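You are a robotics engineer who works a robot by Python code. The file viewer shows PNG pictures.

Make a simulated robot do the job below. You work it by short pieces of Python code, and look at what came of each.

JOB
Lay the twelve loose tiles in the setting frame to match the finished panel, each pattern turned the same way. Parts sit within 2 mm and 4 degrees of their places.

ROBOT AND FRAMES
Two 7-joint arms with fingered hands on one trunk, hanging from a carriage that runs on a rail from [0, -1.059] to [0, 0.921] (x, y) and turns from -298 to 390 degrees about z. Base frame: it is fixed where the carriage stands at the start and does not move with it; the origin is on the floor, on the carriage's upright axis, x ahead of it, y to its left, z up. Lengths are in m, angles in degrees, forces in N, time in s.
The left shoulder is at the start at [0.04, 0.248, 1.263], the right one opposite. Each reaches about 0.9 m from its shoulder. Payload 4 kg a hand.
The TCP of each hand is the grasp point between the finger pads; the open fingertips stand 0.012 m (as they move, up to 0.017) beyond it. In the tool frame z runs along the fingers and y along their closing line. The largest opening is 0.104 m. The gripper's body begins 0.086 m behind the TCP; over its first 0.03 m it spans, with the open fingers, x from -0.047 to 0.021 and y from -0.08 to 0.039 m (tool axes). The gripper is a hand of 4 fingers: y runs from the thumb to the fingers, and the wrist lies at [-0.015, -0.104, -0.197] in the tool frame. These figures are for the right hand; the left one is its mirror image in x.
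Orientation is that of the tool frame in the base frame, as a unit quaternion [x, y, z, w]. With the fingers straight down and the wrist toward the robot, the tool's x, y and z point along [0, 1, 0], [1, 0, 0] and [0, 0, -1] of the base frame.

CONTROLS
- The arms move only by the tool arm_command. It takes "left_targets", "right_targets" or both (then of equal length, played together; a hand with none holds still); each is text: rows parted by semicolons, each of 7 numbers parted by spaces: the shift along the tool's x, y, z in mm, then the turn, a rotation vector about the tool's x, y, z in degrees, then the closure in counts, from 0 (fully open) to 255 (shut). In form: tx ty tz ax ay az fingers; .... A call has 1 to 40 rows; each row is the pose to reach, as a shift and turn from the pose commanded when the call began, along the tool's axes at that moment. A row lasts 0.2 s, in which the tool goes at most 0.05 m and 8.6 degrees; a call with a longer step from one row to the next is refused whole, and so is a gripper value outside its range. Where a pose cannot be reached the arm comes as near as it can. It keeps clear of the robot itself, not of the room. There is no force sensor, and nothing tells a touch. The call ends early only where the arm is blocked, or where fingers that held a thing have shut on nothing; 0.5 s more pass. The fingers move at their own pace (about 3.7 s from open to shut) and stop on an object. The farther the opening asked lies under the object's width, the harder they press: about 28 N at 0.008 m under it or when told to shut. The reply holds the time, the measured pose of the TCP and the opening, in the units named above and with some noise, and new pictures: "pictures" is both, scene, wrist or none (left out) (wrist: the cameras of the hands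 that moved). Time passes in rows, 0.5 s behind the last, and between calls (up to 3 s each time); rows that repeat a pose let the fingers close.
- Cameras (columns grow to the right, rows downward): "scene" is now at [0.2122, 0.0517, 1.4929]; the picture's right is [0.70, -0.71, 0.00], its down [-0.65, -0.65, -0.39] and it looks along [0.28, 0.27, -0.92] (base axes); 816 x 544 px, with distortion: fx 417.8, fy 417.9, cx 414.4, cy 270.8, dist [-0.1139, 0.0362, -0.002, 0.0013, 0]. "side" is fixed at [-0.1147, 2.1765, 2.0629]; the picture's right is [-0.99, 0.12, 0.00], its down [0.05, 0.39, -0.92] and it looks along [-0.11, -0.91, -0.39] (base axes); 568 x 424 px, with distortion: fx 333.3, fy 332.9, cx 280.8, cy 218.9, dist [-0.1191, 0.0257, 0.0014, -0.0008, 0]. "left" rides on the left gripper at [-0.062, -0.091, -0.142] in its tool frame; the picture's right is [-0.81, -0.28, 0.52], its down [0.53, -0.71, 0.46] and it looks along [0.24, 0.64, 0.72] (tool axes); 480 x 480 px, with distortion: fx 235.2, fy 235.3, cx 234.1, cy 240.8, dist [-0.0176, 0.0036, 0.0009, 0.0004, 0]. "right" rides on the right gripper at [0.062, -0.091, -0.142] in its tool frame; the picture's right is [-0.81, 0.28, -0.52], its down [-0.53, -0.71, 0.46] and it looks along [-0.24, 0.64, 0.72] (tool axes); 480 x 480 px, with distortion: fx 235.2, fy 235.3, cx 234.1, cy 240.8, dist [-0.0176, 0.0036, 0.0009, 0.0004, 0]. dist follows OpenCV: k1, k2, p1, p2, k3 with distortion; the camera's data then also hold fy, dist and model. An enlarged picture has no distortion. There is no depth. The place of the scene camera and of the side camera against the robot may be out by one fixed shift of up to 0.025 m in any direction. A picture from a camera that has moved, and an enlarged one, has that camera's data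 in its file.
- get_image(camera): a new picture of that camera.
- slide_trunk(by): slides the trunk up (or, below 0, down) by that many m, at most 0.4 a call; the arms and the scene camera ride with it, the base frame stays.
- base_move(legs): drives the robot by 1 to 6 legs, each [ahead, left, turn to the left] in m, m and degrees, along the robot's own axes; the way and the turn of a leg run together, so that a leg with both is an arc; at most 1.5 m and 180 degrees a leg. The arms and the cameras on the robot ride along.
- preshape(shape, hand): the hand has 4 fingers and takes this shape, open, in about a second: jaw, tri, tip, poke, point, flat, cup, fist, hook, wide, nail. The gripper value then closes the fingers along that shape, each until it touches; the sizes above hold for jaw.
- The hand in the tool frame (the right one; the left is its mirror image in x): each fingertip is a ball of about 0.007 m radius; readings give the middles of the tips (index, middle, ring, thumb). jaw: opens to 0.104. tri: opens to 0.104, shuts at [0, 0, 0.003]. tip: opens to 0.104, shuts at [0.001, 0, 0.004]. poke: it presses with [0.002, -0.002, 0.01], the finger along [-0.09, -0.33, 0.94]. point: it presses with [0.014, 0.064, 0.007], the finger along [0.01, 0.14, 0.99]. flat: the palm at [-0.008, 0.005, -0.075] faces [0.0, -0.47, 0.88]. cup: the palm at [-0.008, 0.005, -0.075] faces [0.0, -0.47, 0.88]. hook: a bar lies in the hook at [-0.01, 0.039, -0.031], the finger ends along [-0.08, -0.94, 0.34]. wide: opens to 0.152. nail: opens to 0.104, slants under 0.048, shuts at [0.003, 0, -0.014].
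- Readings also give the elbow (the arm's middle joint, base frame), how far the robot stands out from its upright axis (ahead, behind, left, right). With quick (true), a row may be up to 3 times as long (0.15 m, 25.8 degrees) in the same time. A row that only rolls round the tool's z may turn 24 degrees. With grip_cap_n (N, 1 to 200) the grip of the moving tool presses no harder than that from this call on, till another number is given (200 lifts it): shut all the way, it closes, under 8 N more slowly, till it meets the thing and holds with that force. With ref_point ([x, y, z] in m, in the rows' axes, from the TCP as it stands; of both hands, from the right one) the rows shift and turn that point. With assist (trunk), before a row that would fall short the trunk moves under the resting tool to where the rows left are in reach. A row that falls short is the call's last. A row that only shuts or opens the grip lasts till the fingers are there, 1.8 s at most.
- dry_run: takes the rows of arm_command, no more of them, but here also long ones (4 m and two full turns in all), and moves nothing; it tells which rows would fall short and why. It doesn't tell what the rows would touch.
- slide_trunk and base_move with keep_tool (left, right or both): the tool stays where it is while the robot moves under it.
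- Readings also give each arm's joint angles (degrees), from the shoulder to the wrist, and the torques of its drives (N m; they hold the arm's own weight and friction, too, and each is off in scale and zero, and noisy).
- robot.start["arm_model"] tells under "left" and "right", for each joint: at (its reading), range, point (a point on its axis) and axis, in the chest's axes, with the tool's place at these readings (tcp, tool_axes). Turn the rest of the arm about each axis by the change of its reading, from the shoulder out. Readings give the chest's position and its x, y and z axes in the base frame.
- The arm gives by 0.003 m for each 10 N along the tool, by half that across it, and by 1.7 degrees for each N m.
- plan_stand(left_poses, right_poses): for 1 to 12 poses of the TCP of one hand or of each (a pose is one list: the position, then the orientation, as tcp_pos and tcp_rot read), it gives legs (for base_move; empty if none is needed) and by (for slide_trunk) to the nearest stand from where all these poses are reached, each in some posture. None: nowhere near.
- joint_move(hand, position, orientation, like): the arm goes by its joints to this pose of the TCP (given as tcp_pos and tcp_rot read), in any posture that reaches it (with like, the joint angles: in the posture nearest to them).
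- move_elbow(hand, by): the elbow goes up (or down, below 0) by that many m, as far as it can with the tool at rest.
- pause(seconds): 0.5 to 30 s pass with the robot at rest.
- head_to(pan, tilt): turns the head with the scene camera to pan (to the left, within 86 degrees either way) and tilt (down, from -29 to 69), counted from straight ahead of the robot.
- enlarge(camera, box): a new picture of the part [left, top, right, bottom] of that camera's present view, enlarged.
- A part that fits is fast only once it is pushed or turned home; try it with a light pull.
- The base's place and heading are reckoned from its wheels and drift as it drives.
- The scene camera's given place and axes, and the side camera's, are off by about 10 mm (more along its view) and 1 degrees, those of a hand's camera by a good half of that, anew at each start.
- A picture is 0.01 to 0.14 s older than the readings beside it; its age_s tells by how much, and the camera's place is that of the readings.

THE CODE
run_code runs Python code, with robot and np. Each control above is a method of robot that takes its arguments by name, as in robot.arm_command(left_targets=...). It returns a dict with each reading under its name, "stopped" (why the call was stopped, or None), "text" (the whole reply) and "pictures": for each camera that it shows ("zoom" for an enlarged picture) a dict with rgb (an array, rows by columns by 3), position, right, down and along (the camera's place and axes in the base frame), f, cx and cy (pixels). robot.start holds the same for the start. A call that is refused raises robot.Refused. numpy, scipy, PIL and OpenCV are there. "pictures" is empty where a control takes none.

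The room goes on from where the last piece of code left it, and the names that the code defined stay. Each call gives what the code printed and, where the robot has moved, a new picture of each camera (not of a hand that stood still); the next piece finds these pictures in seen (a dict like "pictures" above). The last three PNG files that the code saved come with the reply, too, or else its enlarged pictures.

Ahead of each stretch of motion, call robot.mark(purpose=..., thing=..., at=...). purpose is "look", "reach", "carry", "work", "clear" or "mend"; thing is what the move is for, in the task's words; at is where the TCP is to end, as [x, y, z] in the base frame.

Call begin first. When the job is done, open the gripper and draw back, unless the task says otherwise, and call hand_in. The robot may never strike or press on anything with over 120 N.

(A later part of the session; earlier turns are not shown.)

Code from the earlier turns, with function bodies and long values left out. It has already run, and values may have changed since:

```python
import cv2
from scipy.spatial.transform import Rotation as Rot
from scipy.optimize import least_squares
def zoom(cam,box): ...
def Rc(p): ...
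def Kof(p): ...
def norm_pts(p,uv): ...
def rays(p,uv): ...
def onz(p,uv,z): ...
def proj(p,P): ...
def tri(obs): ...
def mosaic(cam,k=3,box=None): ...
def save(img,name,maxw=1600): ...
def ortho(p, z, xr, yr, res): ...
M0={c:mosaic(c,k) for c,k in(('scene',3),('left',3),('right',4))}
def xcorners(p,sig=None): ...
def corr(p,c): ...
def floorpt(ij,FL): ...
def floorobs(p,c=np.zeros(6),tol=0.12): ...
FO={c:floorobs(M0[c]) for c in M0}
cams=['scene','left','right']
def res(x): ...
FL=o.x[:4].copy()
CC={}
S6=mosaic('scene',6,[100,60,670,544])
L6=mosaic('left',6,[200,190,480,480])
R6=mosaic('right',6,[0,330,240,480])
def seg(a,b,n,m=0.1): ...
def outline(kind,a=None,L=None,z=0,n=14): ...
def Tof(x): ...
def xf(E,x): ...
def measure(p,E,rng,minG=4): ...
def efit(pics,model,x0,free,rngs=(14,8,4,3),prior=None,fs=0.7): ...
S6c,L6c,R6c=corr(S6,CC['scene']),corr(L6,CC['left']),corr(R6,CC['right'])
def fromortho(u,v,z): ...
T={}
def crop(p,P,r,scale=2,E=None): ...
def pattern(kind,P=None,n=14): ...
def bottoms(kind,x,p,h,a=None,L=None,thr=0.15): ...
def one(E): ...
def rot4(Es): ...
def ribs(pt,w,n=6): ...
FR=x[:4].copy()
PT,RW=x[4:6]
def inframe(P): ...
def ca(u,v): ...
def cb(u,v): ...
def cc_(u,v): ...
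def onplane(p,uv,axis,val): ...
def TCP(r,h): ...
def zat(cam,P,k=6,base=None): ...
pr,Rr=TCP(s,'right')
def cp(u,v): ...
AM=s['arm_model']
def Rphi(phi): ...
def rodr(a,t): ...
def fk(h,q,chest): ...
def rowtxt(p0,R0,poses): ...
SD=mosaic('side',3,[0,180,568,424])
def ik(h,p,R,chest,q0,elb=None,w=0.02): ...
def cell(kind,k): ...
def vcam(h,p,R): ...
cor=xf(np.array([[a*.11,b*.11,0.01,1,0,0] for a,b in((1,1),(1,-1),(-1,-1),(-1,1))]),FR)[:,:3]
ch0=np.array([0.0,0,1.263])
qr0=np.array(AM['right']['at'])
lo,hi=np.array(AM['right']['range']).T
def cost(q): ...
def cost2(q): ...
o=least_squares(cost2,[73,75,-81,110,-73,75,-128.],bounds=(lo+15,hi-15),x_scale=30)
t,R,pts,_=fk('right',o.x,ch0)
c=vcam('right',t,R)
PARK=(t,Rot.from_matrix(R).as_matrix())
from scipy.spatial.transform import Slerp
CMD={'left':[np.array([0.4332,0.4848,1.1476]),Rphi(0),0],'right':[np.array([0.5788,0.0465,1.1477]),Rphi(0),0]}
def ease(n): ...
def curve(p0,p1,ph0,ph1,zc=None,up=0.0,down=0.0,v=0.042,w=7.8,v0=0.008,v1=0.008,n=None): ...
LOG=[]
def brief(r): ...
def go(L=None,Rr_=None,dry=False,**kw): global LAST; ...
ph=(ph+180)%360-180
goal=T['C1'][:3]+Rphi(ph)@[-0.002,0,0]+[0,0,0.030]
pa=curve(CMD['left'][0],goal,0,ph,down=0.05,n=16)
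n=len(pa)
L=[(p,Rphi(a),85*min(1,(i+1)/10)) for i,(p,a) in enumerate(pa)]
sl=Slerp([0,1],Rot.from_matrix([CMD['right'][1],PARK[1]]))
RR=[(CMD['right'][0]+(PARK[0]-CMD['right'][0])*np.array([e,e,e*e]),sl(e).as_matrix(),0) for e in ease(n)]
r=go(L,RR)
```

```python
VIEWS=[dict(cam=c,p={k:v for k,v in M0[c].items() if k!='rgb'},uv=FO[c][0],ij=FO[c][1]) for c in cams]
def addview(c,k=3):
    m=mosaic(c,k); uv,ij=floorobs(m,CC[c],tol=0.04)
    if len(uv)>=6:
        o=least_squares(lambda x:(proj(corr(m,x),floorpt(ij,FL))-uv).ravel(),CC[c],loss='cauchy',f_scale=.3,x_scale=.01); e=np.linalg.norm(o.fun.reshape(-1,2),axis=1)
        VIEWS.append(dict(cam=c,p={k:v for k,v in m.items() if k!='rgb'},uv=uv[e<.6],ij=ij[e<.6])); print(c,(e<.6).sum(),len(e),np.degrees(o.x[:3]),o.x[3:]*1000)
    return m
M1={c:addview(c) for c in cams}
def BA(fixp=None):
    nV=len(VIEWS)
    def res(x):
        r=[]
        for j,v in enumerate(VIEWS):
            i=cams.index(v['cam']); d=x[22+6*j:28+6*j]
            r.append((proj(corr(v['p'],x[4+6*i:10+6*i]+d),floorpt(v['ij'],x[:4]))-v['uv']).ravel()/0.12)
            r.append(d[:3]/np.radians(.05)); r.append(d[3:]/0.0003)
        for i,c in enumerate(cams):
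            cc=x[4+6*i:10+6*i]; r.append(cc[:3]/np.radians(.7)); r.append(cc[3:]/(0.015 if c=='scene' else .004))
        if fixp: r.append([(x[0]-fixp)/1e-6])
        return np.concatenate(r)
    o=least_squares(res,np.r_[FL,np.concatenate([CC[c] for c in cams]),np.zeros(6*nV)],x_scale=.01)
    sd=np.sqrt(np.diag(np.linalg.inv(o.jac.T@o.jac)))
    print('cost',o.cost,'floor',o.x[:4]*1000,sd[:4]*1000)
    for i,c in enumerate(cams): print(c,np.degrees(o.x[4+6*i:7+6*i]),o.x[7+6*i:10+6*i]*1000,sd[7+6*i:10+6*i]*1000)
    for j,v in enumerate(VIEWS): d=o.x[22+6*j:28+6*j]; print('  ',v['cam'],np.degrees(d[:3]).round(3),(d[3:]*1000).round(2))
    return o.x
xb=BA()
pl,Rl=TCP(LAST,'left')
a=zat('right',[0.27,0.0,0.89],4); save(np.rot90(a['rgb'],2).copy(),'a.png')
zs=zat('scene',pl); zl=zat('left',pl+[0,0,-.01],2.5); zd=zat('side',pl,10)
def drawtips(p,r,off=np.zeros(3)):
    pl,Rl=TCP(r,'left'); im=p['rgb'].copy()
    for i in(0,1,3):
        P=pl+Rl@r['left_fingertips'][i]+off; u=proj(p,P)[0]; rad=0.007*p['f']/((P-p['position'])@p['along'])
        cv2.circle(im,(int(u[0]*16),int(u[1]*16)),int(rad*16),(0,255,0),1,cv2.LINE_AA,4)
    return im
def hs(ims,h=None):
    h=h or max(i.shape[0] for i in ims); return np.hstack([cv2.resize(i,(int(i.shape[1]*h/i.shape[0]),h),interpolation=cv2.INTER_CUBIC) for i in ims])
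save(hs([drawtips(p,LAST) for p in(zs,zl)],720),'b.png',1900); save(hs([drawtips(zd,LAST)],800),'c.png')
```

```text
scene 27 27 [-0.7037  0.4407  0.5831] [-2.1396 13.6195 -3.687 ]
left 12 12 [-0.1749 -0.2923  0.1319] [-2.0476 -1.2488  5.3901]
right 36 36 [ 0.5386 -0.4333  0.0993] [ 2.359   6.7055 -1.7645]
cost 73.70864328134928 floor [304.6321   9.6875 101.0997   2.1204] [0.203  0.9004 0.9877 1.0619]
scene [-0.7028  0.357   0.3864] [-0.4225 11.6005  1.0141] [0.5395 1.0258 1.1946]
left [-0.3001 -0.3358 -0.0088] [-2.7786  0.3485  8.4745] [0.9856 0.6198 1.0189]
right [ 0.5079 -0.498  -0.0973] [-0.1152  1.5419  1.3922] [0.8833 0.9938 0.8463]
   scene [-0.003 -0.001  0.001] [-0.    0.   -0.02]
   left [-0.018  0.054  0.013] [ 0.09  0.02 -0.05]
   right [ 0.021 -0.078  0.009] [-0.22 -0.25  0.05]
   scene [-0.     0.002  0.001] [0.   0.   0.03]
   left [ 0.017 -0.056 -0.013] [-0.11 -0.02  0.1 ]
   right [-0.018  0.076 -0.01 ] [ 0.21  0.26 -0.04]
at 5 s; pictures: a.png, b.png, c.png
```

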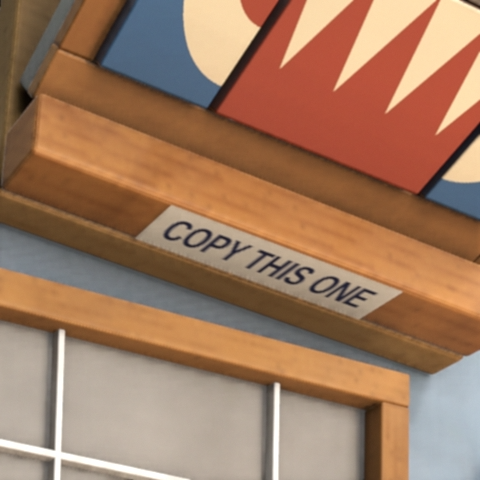

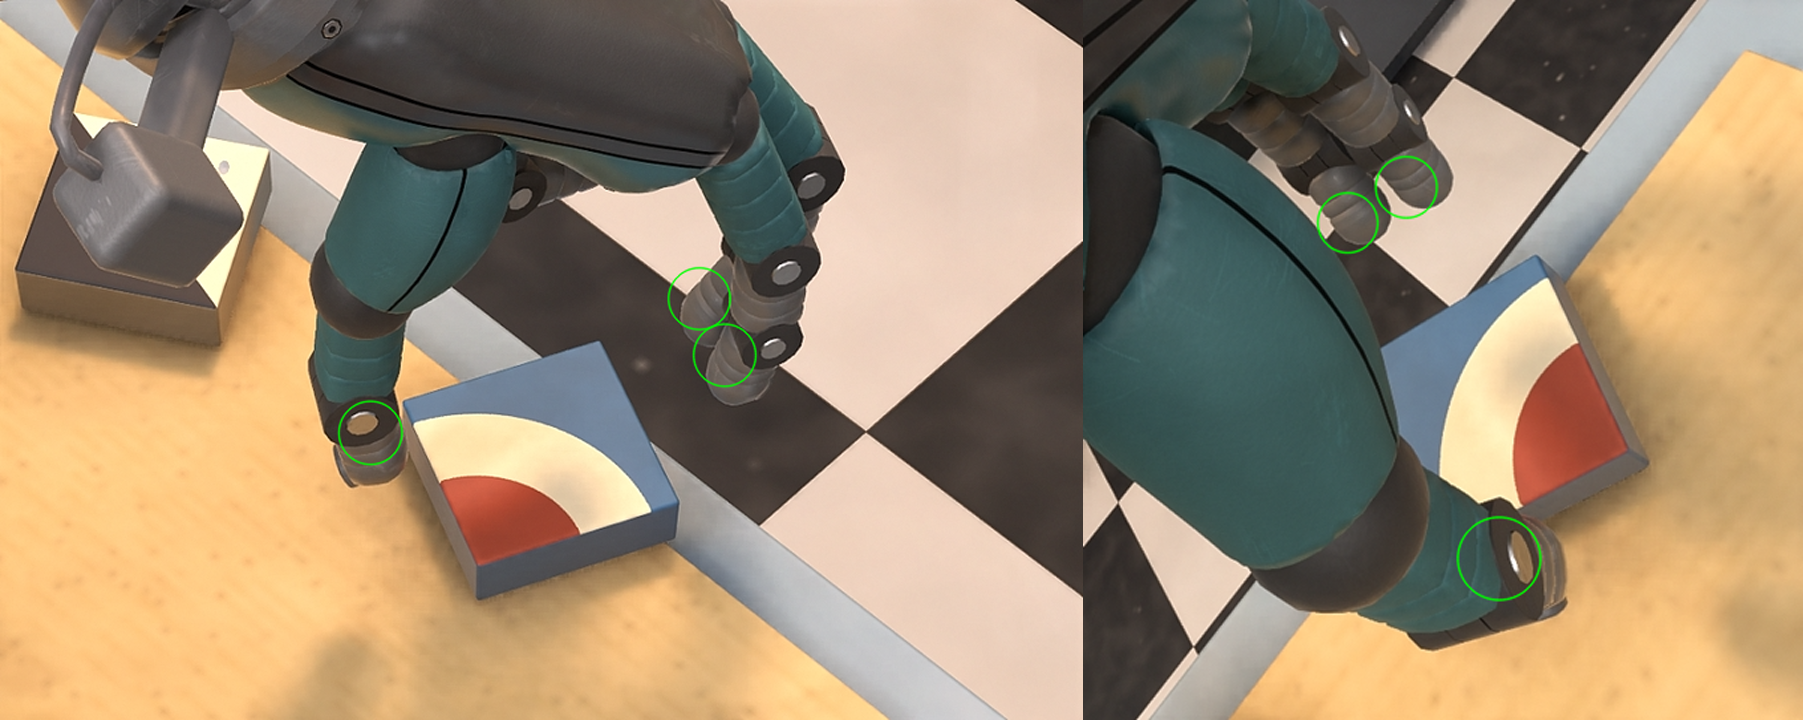

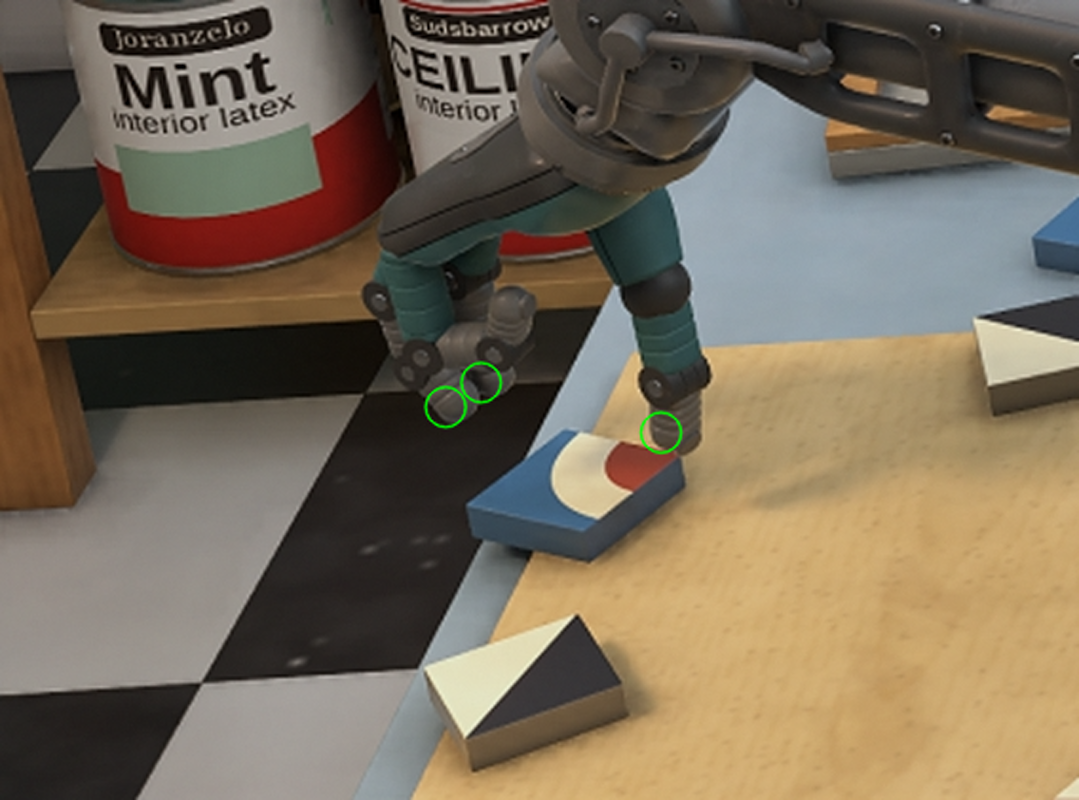

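```python
def setcal(xb):
    global FL,S6c,L6c,R6c
    FL=xb[:4].copy()
    for i,c in enumerate(cams): CC[c]=xb[4+6*i:10+6*i].copy()
    S6c,L6c,R6c=[corr(m,CC[c]+xb[22+6*j:28+6*j]) for j,(m,c) in enumerate(((S6,'scene'),(L6,'left'),(R6,'right')))]
    uv,ij=floorobs(SD,CC['side'],.05)
    CC['side']=least_squares(lambda c:(proj(corr(SD,c),floorpt(ij,FL))-uv).ravel(),CC['side'],loss='cauchy',f_scale=.3,x_scale=.01).x
def tilemodel(kind,n=14): return np.vstack(outline(kind,n=n)+pattern(kind,n=n))
def recal(xb):
    global FR
    old=S6c; setcal(xb); Rd=Rc(S6c)@Rc(old).T
    def mv(x): return np.r_[Rd@(x[:3]-old['position'])+S6c['position'],x[3]+Rot.from_matrix(Rd).as_rotvec()[2]]
    for k in T: T[k]=mv(T[k])
    FR=mv(FR)
xb=BA(0.3048); recal(xb)
R1=mosaic('right',6,[0,220,175,410]); R1c=corr(R1,CC['right']+xb[22+30:28+30])
x,e,n,N=efit([S6c,R6c,R1c],lambda x,p:xf(ribs(x[4],x[5]),x[:4]),np.r_[FR,PT,RW],[0,1,2,3,4,5],rngs=(4,4,3,3)); print(FR,np.round(x[:3]*1000,2),np.degrees(x[3]),x[4:]*1000,e,n,N)
FR=x[:4].copy()
for k in T:
    two=k in('E1','E2','C1','M1','M2','M3')
    x,e,n,N=efit([S6c,L6c] if two else [S6c,R1c],lambda x,p,k=k:xf(tilemodel(k[0])*np.r_[[x[4]]*3,1,1,1],x[:4]),np.r_[T[k],1],[0,1,2,3]+([4] if two or k=='C2' else []),rngs=(6,4,3,3))
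    print(k,T[k][:3],x[:3],round((np.degrees(x[3])+180)%360-180,2),x[4].round(4),round(e,2),n,N)
zs=zat('scene',pl); zl=zat('left',pl+[0,0,-.01],2.5); zd=zat('side',pl,10)
save(hs([drawtips(p,LAST) for p in(zs,zl)],720),'b.png',1900); save(hs([drawtips(zd,LAST)],800),'c.png')
```

```text
cost 74.04997775255579 floor [304.8      9.2544 100.819    2.4487] [0.001  0.7324 0.9279 0.985 ]
scene [-0.7028  0.3498  0.3691] [-0.4632 11.6444  0.1064] [0.5373 1.0246 0.4711]
left [-0.31   -0.3431 -0.0223] [-3.0253  0.2424  7.7984] [0.9396 0.6062 0.6083]
right [ 0.5117 -0.5    -0.1132] [0.1179 1.5302 0.7316] [0.837  0.9938 0.2796]
   scene [-0.003 -0.001  0.001] [-0.    0.   -0.03]
   left [-0.019  0.053  0.013] [ 0.07  0.05 -0.11]
   right [ 0.029 -0.081  0.011] [-0.14 -0.31  0.08]
   scene [-0.     0.002  0.   ] [0.   0.   0.03]
   left [ 0.017 -0.055 -0.013] [-0.08 -0.05  0.15]
   right [-0.026  0.078 -0.012] [ 0.14  0.32 -0.08]
[ 0.4266 -0.0009  0.8767  0.1105] [426.    -1.01 877.1 ] 6.3139072918851005 [53.9476  2.9248] 0.36386812575145516 513 599
E1 [0.3479 0.6782 0.8799] [0.3474 0.6772 0.8811] -98.65 0.9955 0.62 152 198
E2 [0.3273 0.5633 0.8799] [0.3264 0.5621 0.8815] 151.24 0.9977 0.41 195 224
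E3 [0.1636 0.6767 0.8799] [0.1636 0.6744 0.8822] 99.74 1.0 0.23 112 112
E4 [0.2064 0.3441 0.8799] [0.2064 0.343  0.8822] -69.75 1.0 0.1 112 112
C1 [0.5652 0.368  0.8799] [0.5642 0.3674 0.8813] -24.82 0.9985 0.51 167 168
C2 [0.4114 0.1921 0.8709] [0.4105 0.1915 0.8734] -22.96 0.9971 0.14 99 118
C3 [0.3254 0.2137 0.8709] [0.3253 0.2136 0.8713] -6.21 1.0 0.14 84 84
C4 [0.2299 0.5767 0.8799] [0.2299 0.5779 0.8786] -43.51 1.0 0.15 84 84
M1 [0.55   0.4851 0.8799] [0.5496 0.4849 0.8803] 31.04 1.0007 0.15 154 168
M2 [0.418  0.2915 0.8799] [0.4169 0.2913 0.882 ] 107.93 0.9964 0.31 121 149
M3 [0.3357 0.3875 0.8799] [0.3347 0.3867 0.8821] -90.26 0.9979 0.8 122 166
M4 [0.2272 0.4645 0.8799] [0.2272 0.4645 0.8798] -31.46 1.0 0.2 84 84
at 5 s; pictures: b.png, c.png
```

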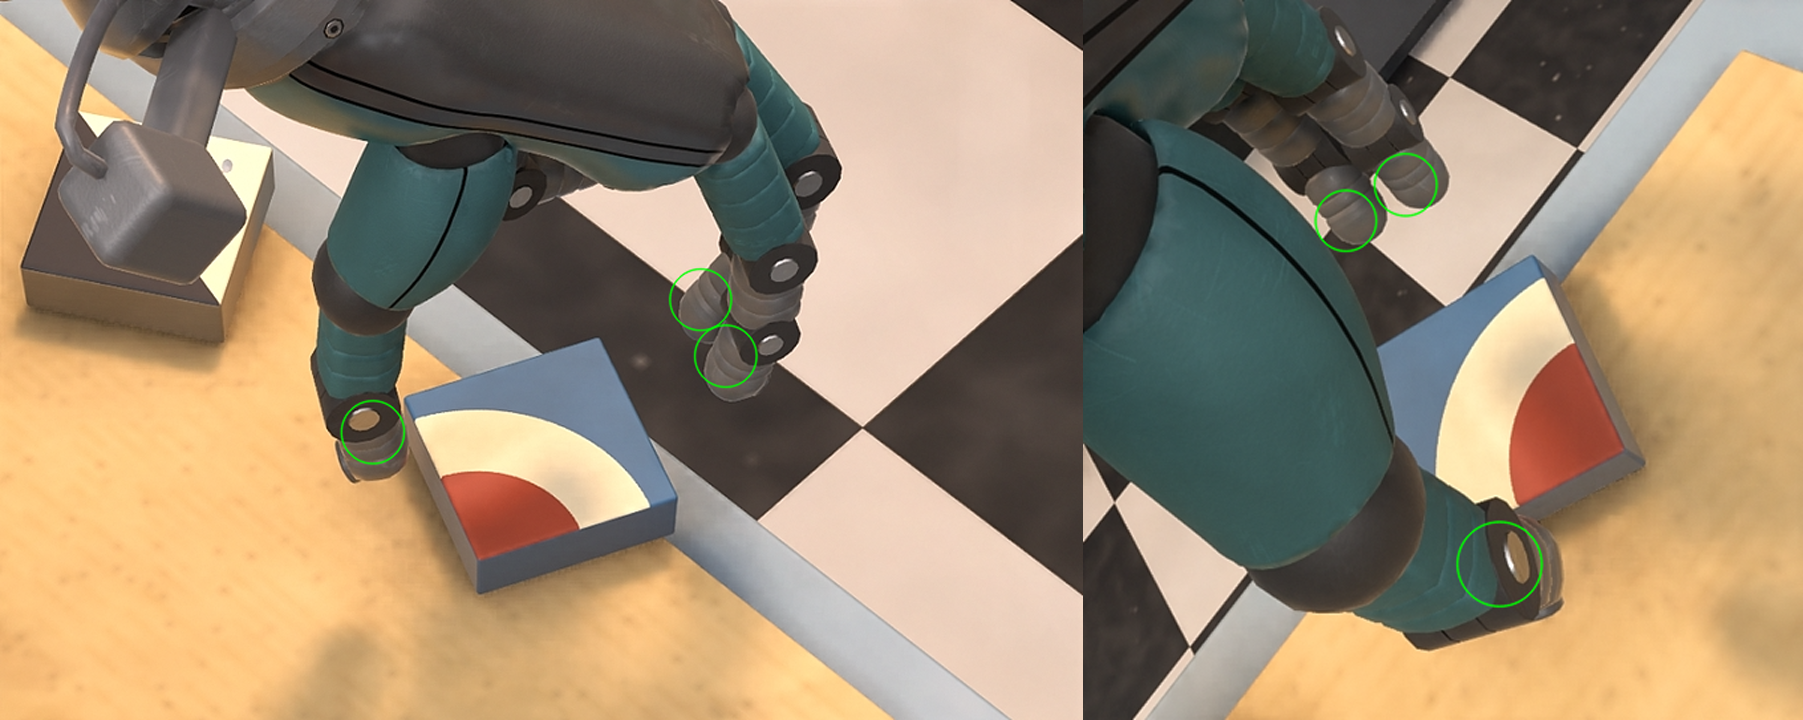

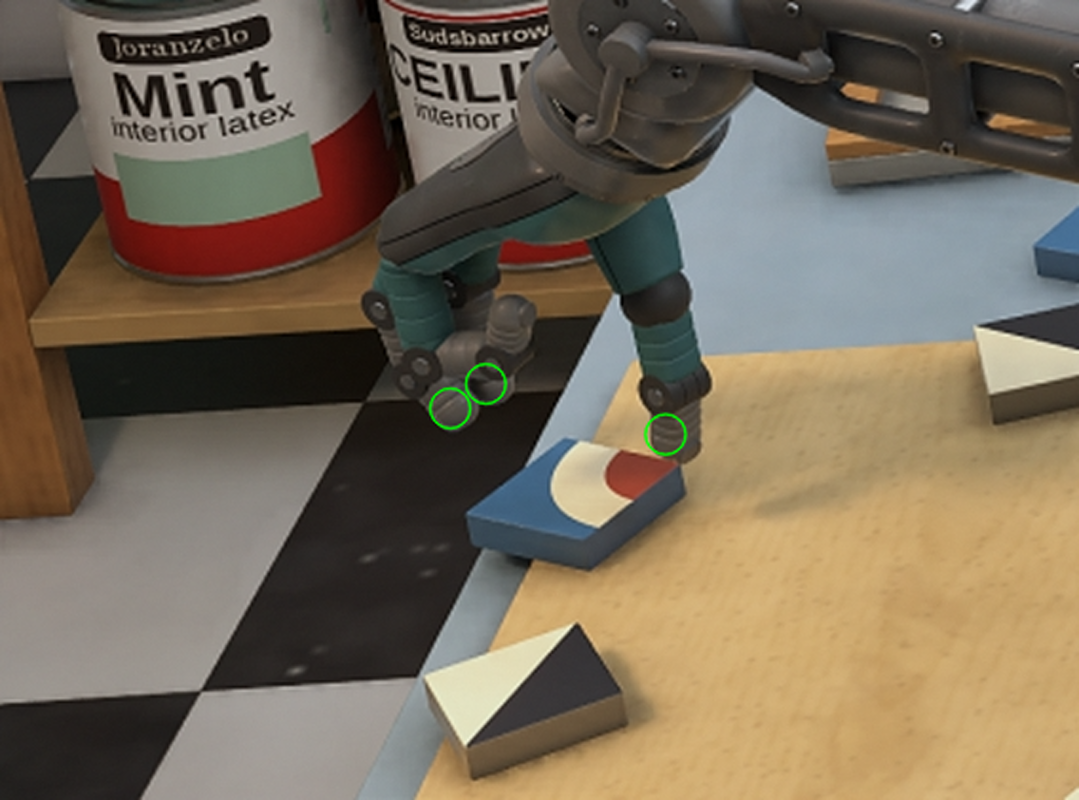

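```python
tips=np.array(LAST['left_fingertips'])
Pi,Pm,Pt=[pl+Rl@tips[i] for i in(0,1,3)]
zl1=zat('left',(Pi+Pm)/2); zl2=zat('left',Pt)
def gridcrop(p,P,r,scale,E=None):
    im=crop(p,P,r,scale,E); im=(255*(im/255.)**0.65).astype(np.uint8); c=int(r*scale)
    cv2.drawMarker(im,(c,c),(0,255,0),cv2.MARKER_CROSS,9,1)
    rad=0.007*p['f']/((P-p['position'])@p['along'])*scale
    for a in np.radians(np.arange(0,360,15)): cv2.circle(im,(int(c+rad*np.cos(a)),int(c+rad*np.sin(a))),1,(0,255,0),-1)
    return im
save(np.vstack([np.hstack([gridcrop(zs,P,60,5),gridcrop(zl_,P,150,2),gridcrop(zd,P,37.5,8)]) for P,zl_ in((Pi,zl1),(Pt,zl2))]),'a.png',1800)
L1=mosaic('left',6,[120,240,320,480]); L1c=corr(L1,CC['left']+xb[22+24:28+24])
for k in('C1','M1'):
    x,e,n,N=efit([S6c,L1c],lambda x,p,k=k:xf(tilemodel(k[0]),x[:4]),T[k],[0,1,2,3],rngs=(12,6,4,3,3))
    print(k,T[k][:3],x[:3],round((np.degrees(x[3])+180)%360-180,2),round(e,2),n,N)
    x,e,n,N=efit([L1c],lambda x,p,k=k:xf(tilemodel(k[0]),x[:4]),T[k],[0,1,2,3],rngs=(12,6,4,3,3))
    print(k,T[k][:3],x[:3],round((np.degrees(x[3])+180)%360-180,2),round(e,2),n,N)
```

```text
C1 [0.5652 0.368  0.8799] [0.5644 0.3674 0.8812] -24.75 0.52 139 151
C1 [0.5652 0.368  0.8799] [0.564  0.3675 0.8816] -24.68 0.42 62 66
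M1 [0.55   0.4851 0.8799] [0.5488 0.484  0.8816] 31.09 0.19 138 161
M1 [0.55   0.4851 0.8799] [0.5491 0.4848 0.8814] 31.07 0.27 50 76
at 5 s; pictures: a.png
```

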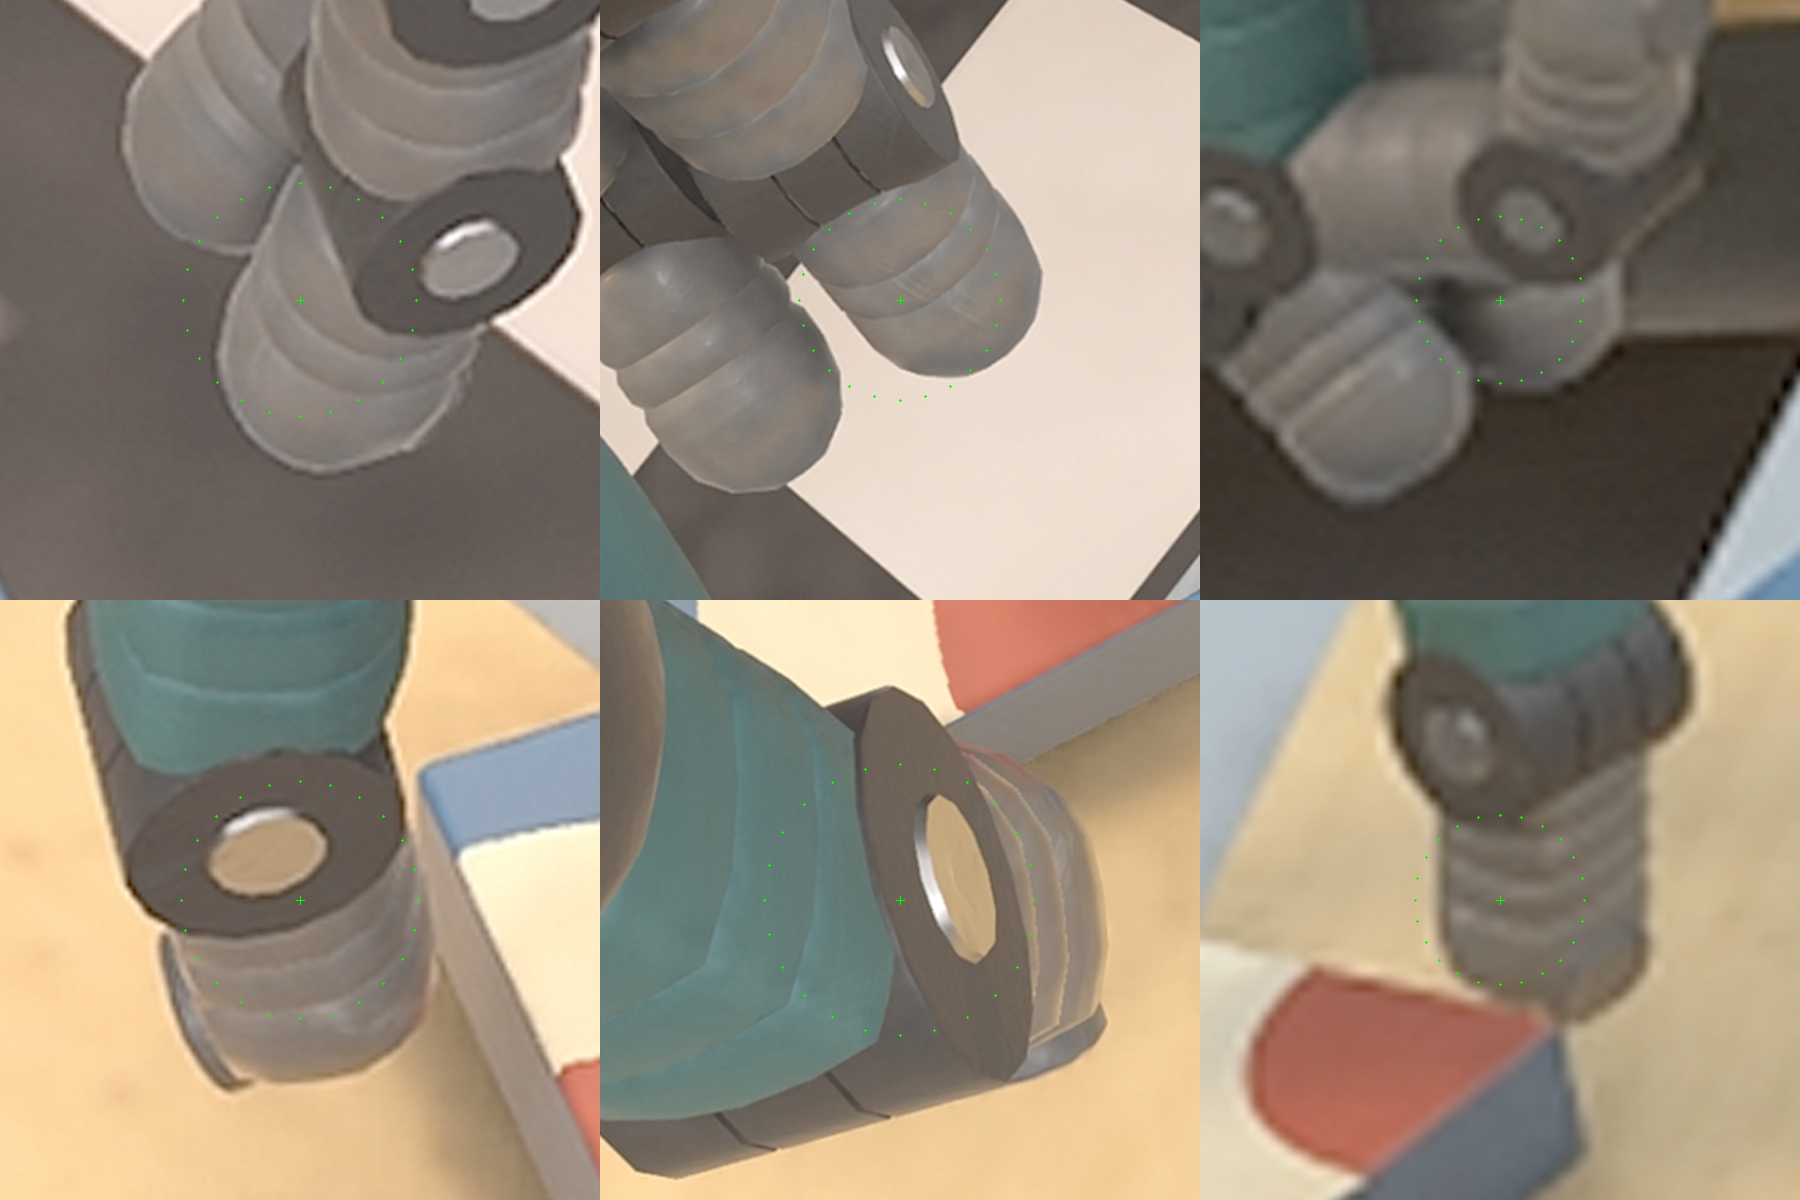

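```python
for P,zl_,offs in((Pi,zl1,((33,58),(45,-20),(35,5))),(Pt,zl2,((5,55),(65,-10),(43,25)))):
    X,e=tri([(zs,proj(zs,P)+np.array(offs[0])/5),(zl_,proj(zl_,P)+np.array(offs[1])/2),(zd,proj(zd,P)+np.array(offs[2])/8)])
    print((X-P)*1000,Rl.T@(X-P)*1000,e)
X,e=tri([(zs,proj(zs,Pi)+np.array((235-300,140-300))/5),(zl1,proj(zl1,Pi)+np.array((745-900,397-300))/2),(zd,proj(zd,Pi)+np.array((1378-1500,408-300))/8)])
print((X-Pm)*1000,Rl.T@(X-Pm)*1000,e)
```

```text
[-0.7918 -3.1945 -2.17  ] [-3.2291  0.6361  2.17  ] [0.0004, 0.0005, 0.0008]
[-1.5163 -1.7615 -3.2129] [-2.238  -0.6272  3.2129] [0.0007, 0.0006, 0.001]
[-0.5248 -2.7773 -1.9774] [-2.738   0.7013  1.9774] [0.0002, 0.0005, 0.0007]
at 5 s; pictures: none, as the robot has not moved
```

```python
def uncorr(q,c):
    p={k:v for k,v in q.items() if k not in('rgb','_f')}; R=Rc(q)@Rot.from_rotvec(c[:3]).as_matrix().T; p['position']=q['position']-R@c[3:]; p['right'],p['down'],p['along']=R.T; return p
TIPOBS=[]
for P,Pref,zl_,a,b in((Pi,Pi,zl1,(33,58),(45,-20)),(Pt+[0,0,-.0005],Pt,zl2,(5,55),(65,-10)),(Pm,Pi,zl1,(-65,-160),(-155,97))):
    TIPOBS.append(('scene',uncorr(zs,CC['scene']),P,proj(zs,Pref)[0]+np.array(a)/5,2.0))
    TIPOBS.append(('left',uncorr(zl_,CC['left']),P,proj(zl_,Pref)[0]+np.array(b)/2,4.0))
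FZ=0.
def floorpt(ij,FL,z=None):
    c,s_=np.cos(FL[3]),np.sin(FL[3]); q=ij*FL[0]
    return np.c_[c*q[:,0]-s_*q[:,1]+FL[1],s_*q[:,0]+c*q[:,1]+FL[2],np.full(len(q),FZ if z is None else z)]
def BA(fixp=None):
    nV=len(VIEWS)
    def res(x):
        r=[]
        for j,v in enumerate(VIEWS):
            i=cams.index(v['cam']); d=x[22+6*j:28+6*j]
            r.append((proj(corr(v['p'],x[4+6*i:10+6*i]+d),floorpt(v['ij'],x[:4],x[-1]))-v['uv']).ravel()/0.12)
            r.append(d[:3]/np.radians(.07)); r.append(d[3:]/0.0004)
        for c,p,P,uv,sg in TIPOBS:
            i=cams.index(c); r.append((proj(corr(p,x[4+6*i:10+6*i]),P)[0]-uv)/sg)
        for i,c in enumerate(cams):
            cc=x[4+6*i:10+6*i]; r.append(cc[:3]/np.radians(.7)); r.append(cc[3:]/(0.015 if c=='scene' else .004))
        r.append([x[-1]/0.003])
        if fixp: r.append([(x[0]-fixp)/1e-6])
        return np.concatenate(r)
    o=least_squares(res,np.r_[FL,np.concatenate([CC[c] for c in cams]),np.zeros(6*nV),FZ],x_scale=.01)
    sd=np.sqrt(np.diag(np.linalg.inv(o.jac.T@o.jac)))
    print('cost',o.cost,'floor',o.x[:4]*1000,sd[:4]*1000,'z',o.x[-1]*1000,sd[-1]*1000)
    for i,c in enumerate(cams): print(c,np.degrees(o.x[4+6*i:7+6*i]),o.x[7+6*i:10+6*i]*1000,sd[7+6*i:10+6*i]*1000)
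    for j,v in enumerate(VIEWS): d=o.x[22+6*j:28+6*j]; print('  ',v['cam'],np.degrees(d[:3]).round(3),(d[3:]*1000).round(2))
    return o.x
_=BA(); xb=BA(0.3048); FZ=xb[-1]; recal(xb)
R1c=corr(R1,CC['right']+xb[22+30:28+30]); L1c=corr(L1,CC['left']+xb[22+24:28+24])
def refit():
    global FR
    x,e,n,N=efit([S6c,R6c,R1c],lambda x,p:xf(ribs(x[4],x[5]),x[:4]),np.r_[FR,PT,RW],[0,1,2,3,4,5],rngs=(4,4,3,3)); print('frame',np.round(x[:3]*1000,2),np.degrees(x[3]),x[4:]*1000,e,n,N); FR=x[:4].copy()
    zz=[efit([S6c,L6c],lambda x,p,k=k:xf(tilemodel(k[0]),x),T[k],[0,1,2,3],rngs=(6,4,3))[0][2] for k in('E1','E2','C1','M1','M2','M3')]; z2=efit([S6c,R1c],lambda x,p:xf(tilemodel('C'),x),T['C2'],[0,1,2,3],rngs=(6,4,3))[0][2]
    print(np.array(zz),z2)
    for k in T:
        z=z2 if k in('C2','C3') else np.mean(zz); x0=T[k].copy(); o_=S6c['position']; x0[:3]=o_+(x0[:3]-o_)*(z-o_[2])/(x0[2]-o_[2])
        T[k],e,n,N=efit([S6c],lambda x,p,k=k:xf(tilemodel(k[0]),x),x0,[0,1,3],rngs=(4,3,3)); T[k][3]=(T[k][3]+np.pi)%(2*np.pi)-np.pi
        print(k,T[k][:3],np.degrees(T[k][3]).round(2),round(e,2),n,N)
refit(); PT=0.054
print('C1 in tool',Rl.T@(T['C1'][:3]-pl)*1000)
```

```text
cost 77.18235714258874 floor [305.073   10.6876 103.1899   3.5689] [0.3858 0.8698 0.7693 1.036 ] z -1.222085893342229 1.3287310369715393
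scene [-0.669   0.3209  0.3017] [-1.096   8.7642  1.1525] [0.5433 0.573  1.1934]
left [-0.347  -0.3752 -0.0677] [-5.8546  1.4333  9.1967] [0.3103 0.3601 0.8349]
right [ 0.519  -0.5109 -0.1678] [-1.9149 -1.3461  1.2269] [0.8035 0.6794 0.7862]
   scene [-0.037  0.004  0.01 ] [ 0.    0.08 -0.02]
   left [-0.009  0.053  0.011] [ 0.17 -0.29  0.14]
   right [ 0.052 -0.098  0.018] [-0.05 -0.36  0.1 ]
   scene [-0.034  0.007  0.009] [0.01 0.09 0.03]
   left [ 0.009 -0.045 -0.015] [-0.09  0.28 -0.09]
   right [-0.047  0.093 -0.02 ] [ 0.03  0.34 -0.08]
cost 77.43260547576763 floor [304.8     11.1845 103.4395   3.5599] [0.001  0.5131 0.6835 1.0361] z -0.392706442954269 0.6245097349444164
scene [-0.6697  0.3218  0.3024] [-1.0792  8.5581  1.7859] [0.5426 0.4933 0.7892]
left [-0.3479 -0.3785 -0.0667] [-5.8024  1.4653  9.4329] [0.301  0.3569 0.7645]
right [ 0.5189 -0.5103 -0.1675] [-2.3607 -1.3995  1.5057] [0.4987 0.6748 0.6799]
   scene [-0.036  0.003  0.009] [ 0.    0.08 -0.02]
   left [-0.008  0.057  0.01 ] [ 0.25 -0.33  0.25]
   right [ 0.052 -0.097  0.018] [ 0.02 -0.33  0.03]
   scene [-0.034  0.006  0.008] [0.01 0.08 0.03]
   left [ 0.011 -0.043 -0.015] [-0.11  0.28 -0.17]
   right [-0.047  0.092 -0.02 ] [-0.05  0.32 -0.02]
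frame [428.03   2.1  876.67] 6.383467899480709 [53.9641  2.9273] 0.30068572280329436 504 599
[0.8807 0.8811 0.8809 0.8797 0.8816 0.8818] 0.8730598903401314
E1 [0.3488 0.6798 0.881 ] -98.52 0.21 112 112
E2 [0.3284 0.5651 0.881 ] 151.38 0.33 112 112
E3 [0.1648 0.6781 0.881 ] 99.76 0.27 112 112
E4 [0.208  0.3462 0.881 ] -69.69 0.29 112 112
C1 [0.5661 0.3706 0.881 ] -24.67 0.3 83 84
C2 [0.4123 0.1946 0.8731] -22.84 0.21 84 84
C3 [0.3267 0.216  0.8731] -6.11 0.2 84 84
C4 [0.2312 0.5784 0.881 ] -43.47 0.23 84 84
M1 [0.5507 0.4873 0.881 ] 31.1 0.42 84 84
M2 [0.4193 0.294  0.881 ] 108.0 0.39 84 84
M3 [0.337  0.3897 0.881 ] -90.24 0.12 84 84
M4 [0.2286 0.4664 0.881 ] -31.39 0.24 84 84
C1 in tool [ 7.6387  0.809  31.1497]
at 5 s; pictures: none, as the robot has not moved
```

```python
zs2=zat('scene',pl); zd2=zat('side',pl,10)
def recam(q,new): 
    p=dict(q); p.update({k:new[k] for k in('position','right','down','along')}); return p
for P,Pref,zl_,offs in((Pi,Pi,zl1,((33,58),(45,-20),(35,5))),(Pm,Pi,zl1,((-65,-160),(-155,97),(-122,108))),(Pt,Pt,zl2,((5,55),(65,-10),(43,25)))):
    ob=[(recam(zs,S6c),proj(zs,Pref)+np.array(offs[0])/5),(recam(zl_,L1c),proj(zl_,Pref)+np.array(offs[1])/2),(recam(zd,zd2),proj(zd,Pref)+np.array(offs[2])/8)]
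    X,e=tri(ob); print(Rl.T@(X-P)*1000,Rl.T@(X-pl)*1000,e)
x,e,n,N=efit([S6c,L1c,zd2],lambda x,p:xf(tilemodel('C'),x),T['C1'],[0,1,2,3],rngs=(6,4,3)); print(x,e,n,N)
x,e,n,N=efit([S6c,zd2],lambda x,p:np.vstack([one(xf(tilemodel('C'),x[:4])),bottoms('C',x[:4],p,x[4])]),np.r_[T['C1'],.0135],[0,1,2,3,4],rngs=(6,4,3)); print(x,e,n,N)
x,e,n,N=efit([zd2],lambda x,p:np.vstack([one(xf(tilemodel('C'),x[:4])),bottoms('C',x[:4],p,x[4])]),x,[0,2,3,4],rngs=(4,3)); print(x,e,n,N)
zf=zat('side',FR[:3]+[0.03,0.08,0],8); save(crop(zf,FR[:3]+[0.03,0.08,0],190,3),'a.png')
```

```text
[0.4301 0.8512 2.4098] [-6.7699 41.4512  6.1098] [0.0002, 0.0008, 0.001]
[0.9137 0.8971 2.2179] [10.4137 42.1971  5.8179] [0.0001, 0.0009, 0.0008]
[ 1.3388 -0.3313  3.5874] [  1.3388 -42.0313   6.1874] [0.0006, 0.001, 0.0012]
[ 0.5661  0.3706  0.8809 -0.4302] 0.5762066096728786 183 235
[ 0.5662  0.3707  0.8806 -0.4311  0.0132] 0.4020829396887714 186 224
[ 0.5648  0.3707  0.8804 -0.4219  0.0134] 0.23260662594457898 110 112
at 5 s; pictures: a.png
```

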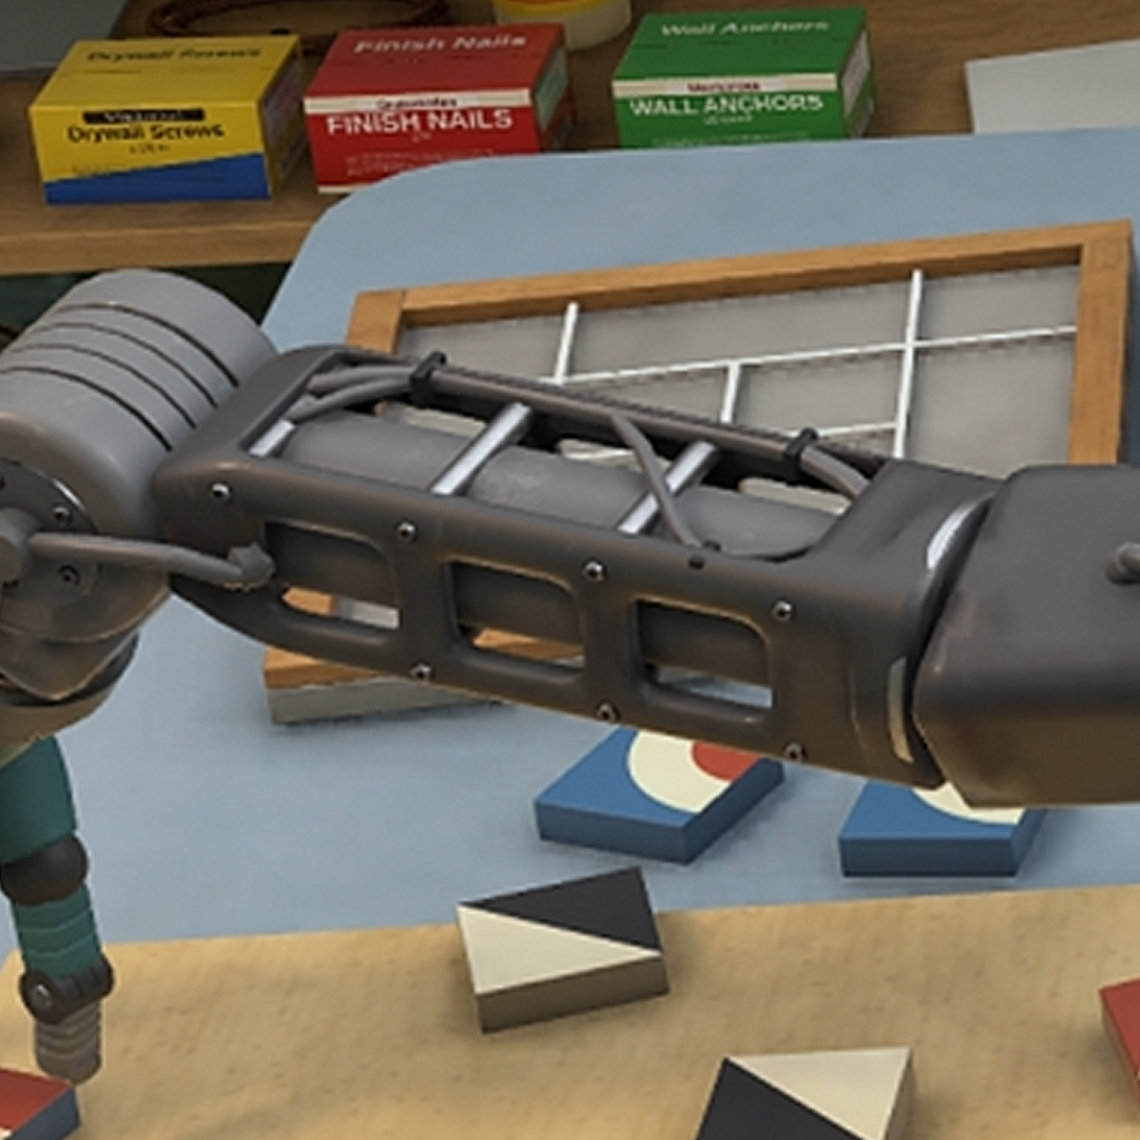

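```python
OFF=CMD['left'][0]-pl   # commanded minus read
print(OFF)
ph=np.degrees(T['C1'][3]); goal=T['C1'][:3]-Rphi(ph)@[0.001,0,0.0033]+OFF
robot.mark(purpose='reach',thing='blue corner tile',at=goal.tolist())
p0=CMD['left'][0]
L=[(p0+(goal-p0)*np.array([a,a,b]),Rphi(ph),g) for a,b,g in((.5,.25,92),(.9,.6,100),(1,.88,105),(1,1,108))]+[(goal,Rphi(ph),255)]
r=go(L,grip_cap_n=7); PHI=ph
pl,Rl=TCP(LAST,'left')
zs=zat('scene',pl); zl=zat('left',pl+[0,0,-.005],3.5); zd=zat('side',pl,10)
E=xf(tilemodel('C',5),T['C1'])
save(hs([crop(zs,pl,200,1.8,E),crop(zl,pl+[0,0,-.005],240,1.5,E)]),'a.png'); save(crop(zd,pl,110,4),'b.png')
```

```text
[-0.     -0.0004  0.0006]
t 7.1 stopped None tcp [0.5656, 0.3689, 0.8845] cmd [0.5656 0.3693 0.8849] rot err [ 0.   0.  -0.4] w 0.0443
  tips [[-0.0089, 0.0293, 0.0047], [0.0076, 0.0292, 0.0042], [0.0252, -0.0078, -0.0598], [-0.0006, -0.0315, 0.0036]] 
  q [19.0, 53.4, -22.4, 94.0, 62.0, -56.3, -10.3] elbow [0.1328, 0.5014, 1.0823] chest [0.0005, -0.0001, 1.2629]
at 7 s; pictures: scene, left, side, a.png, b.png
```

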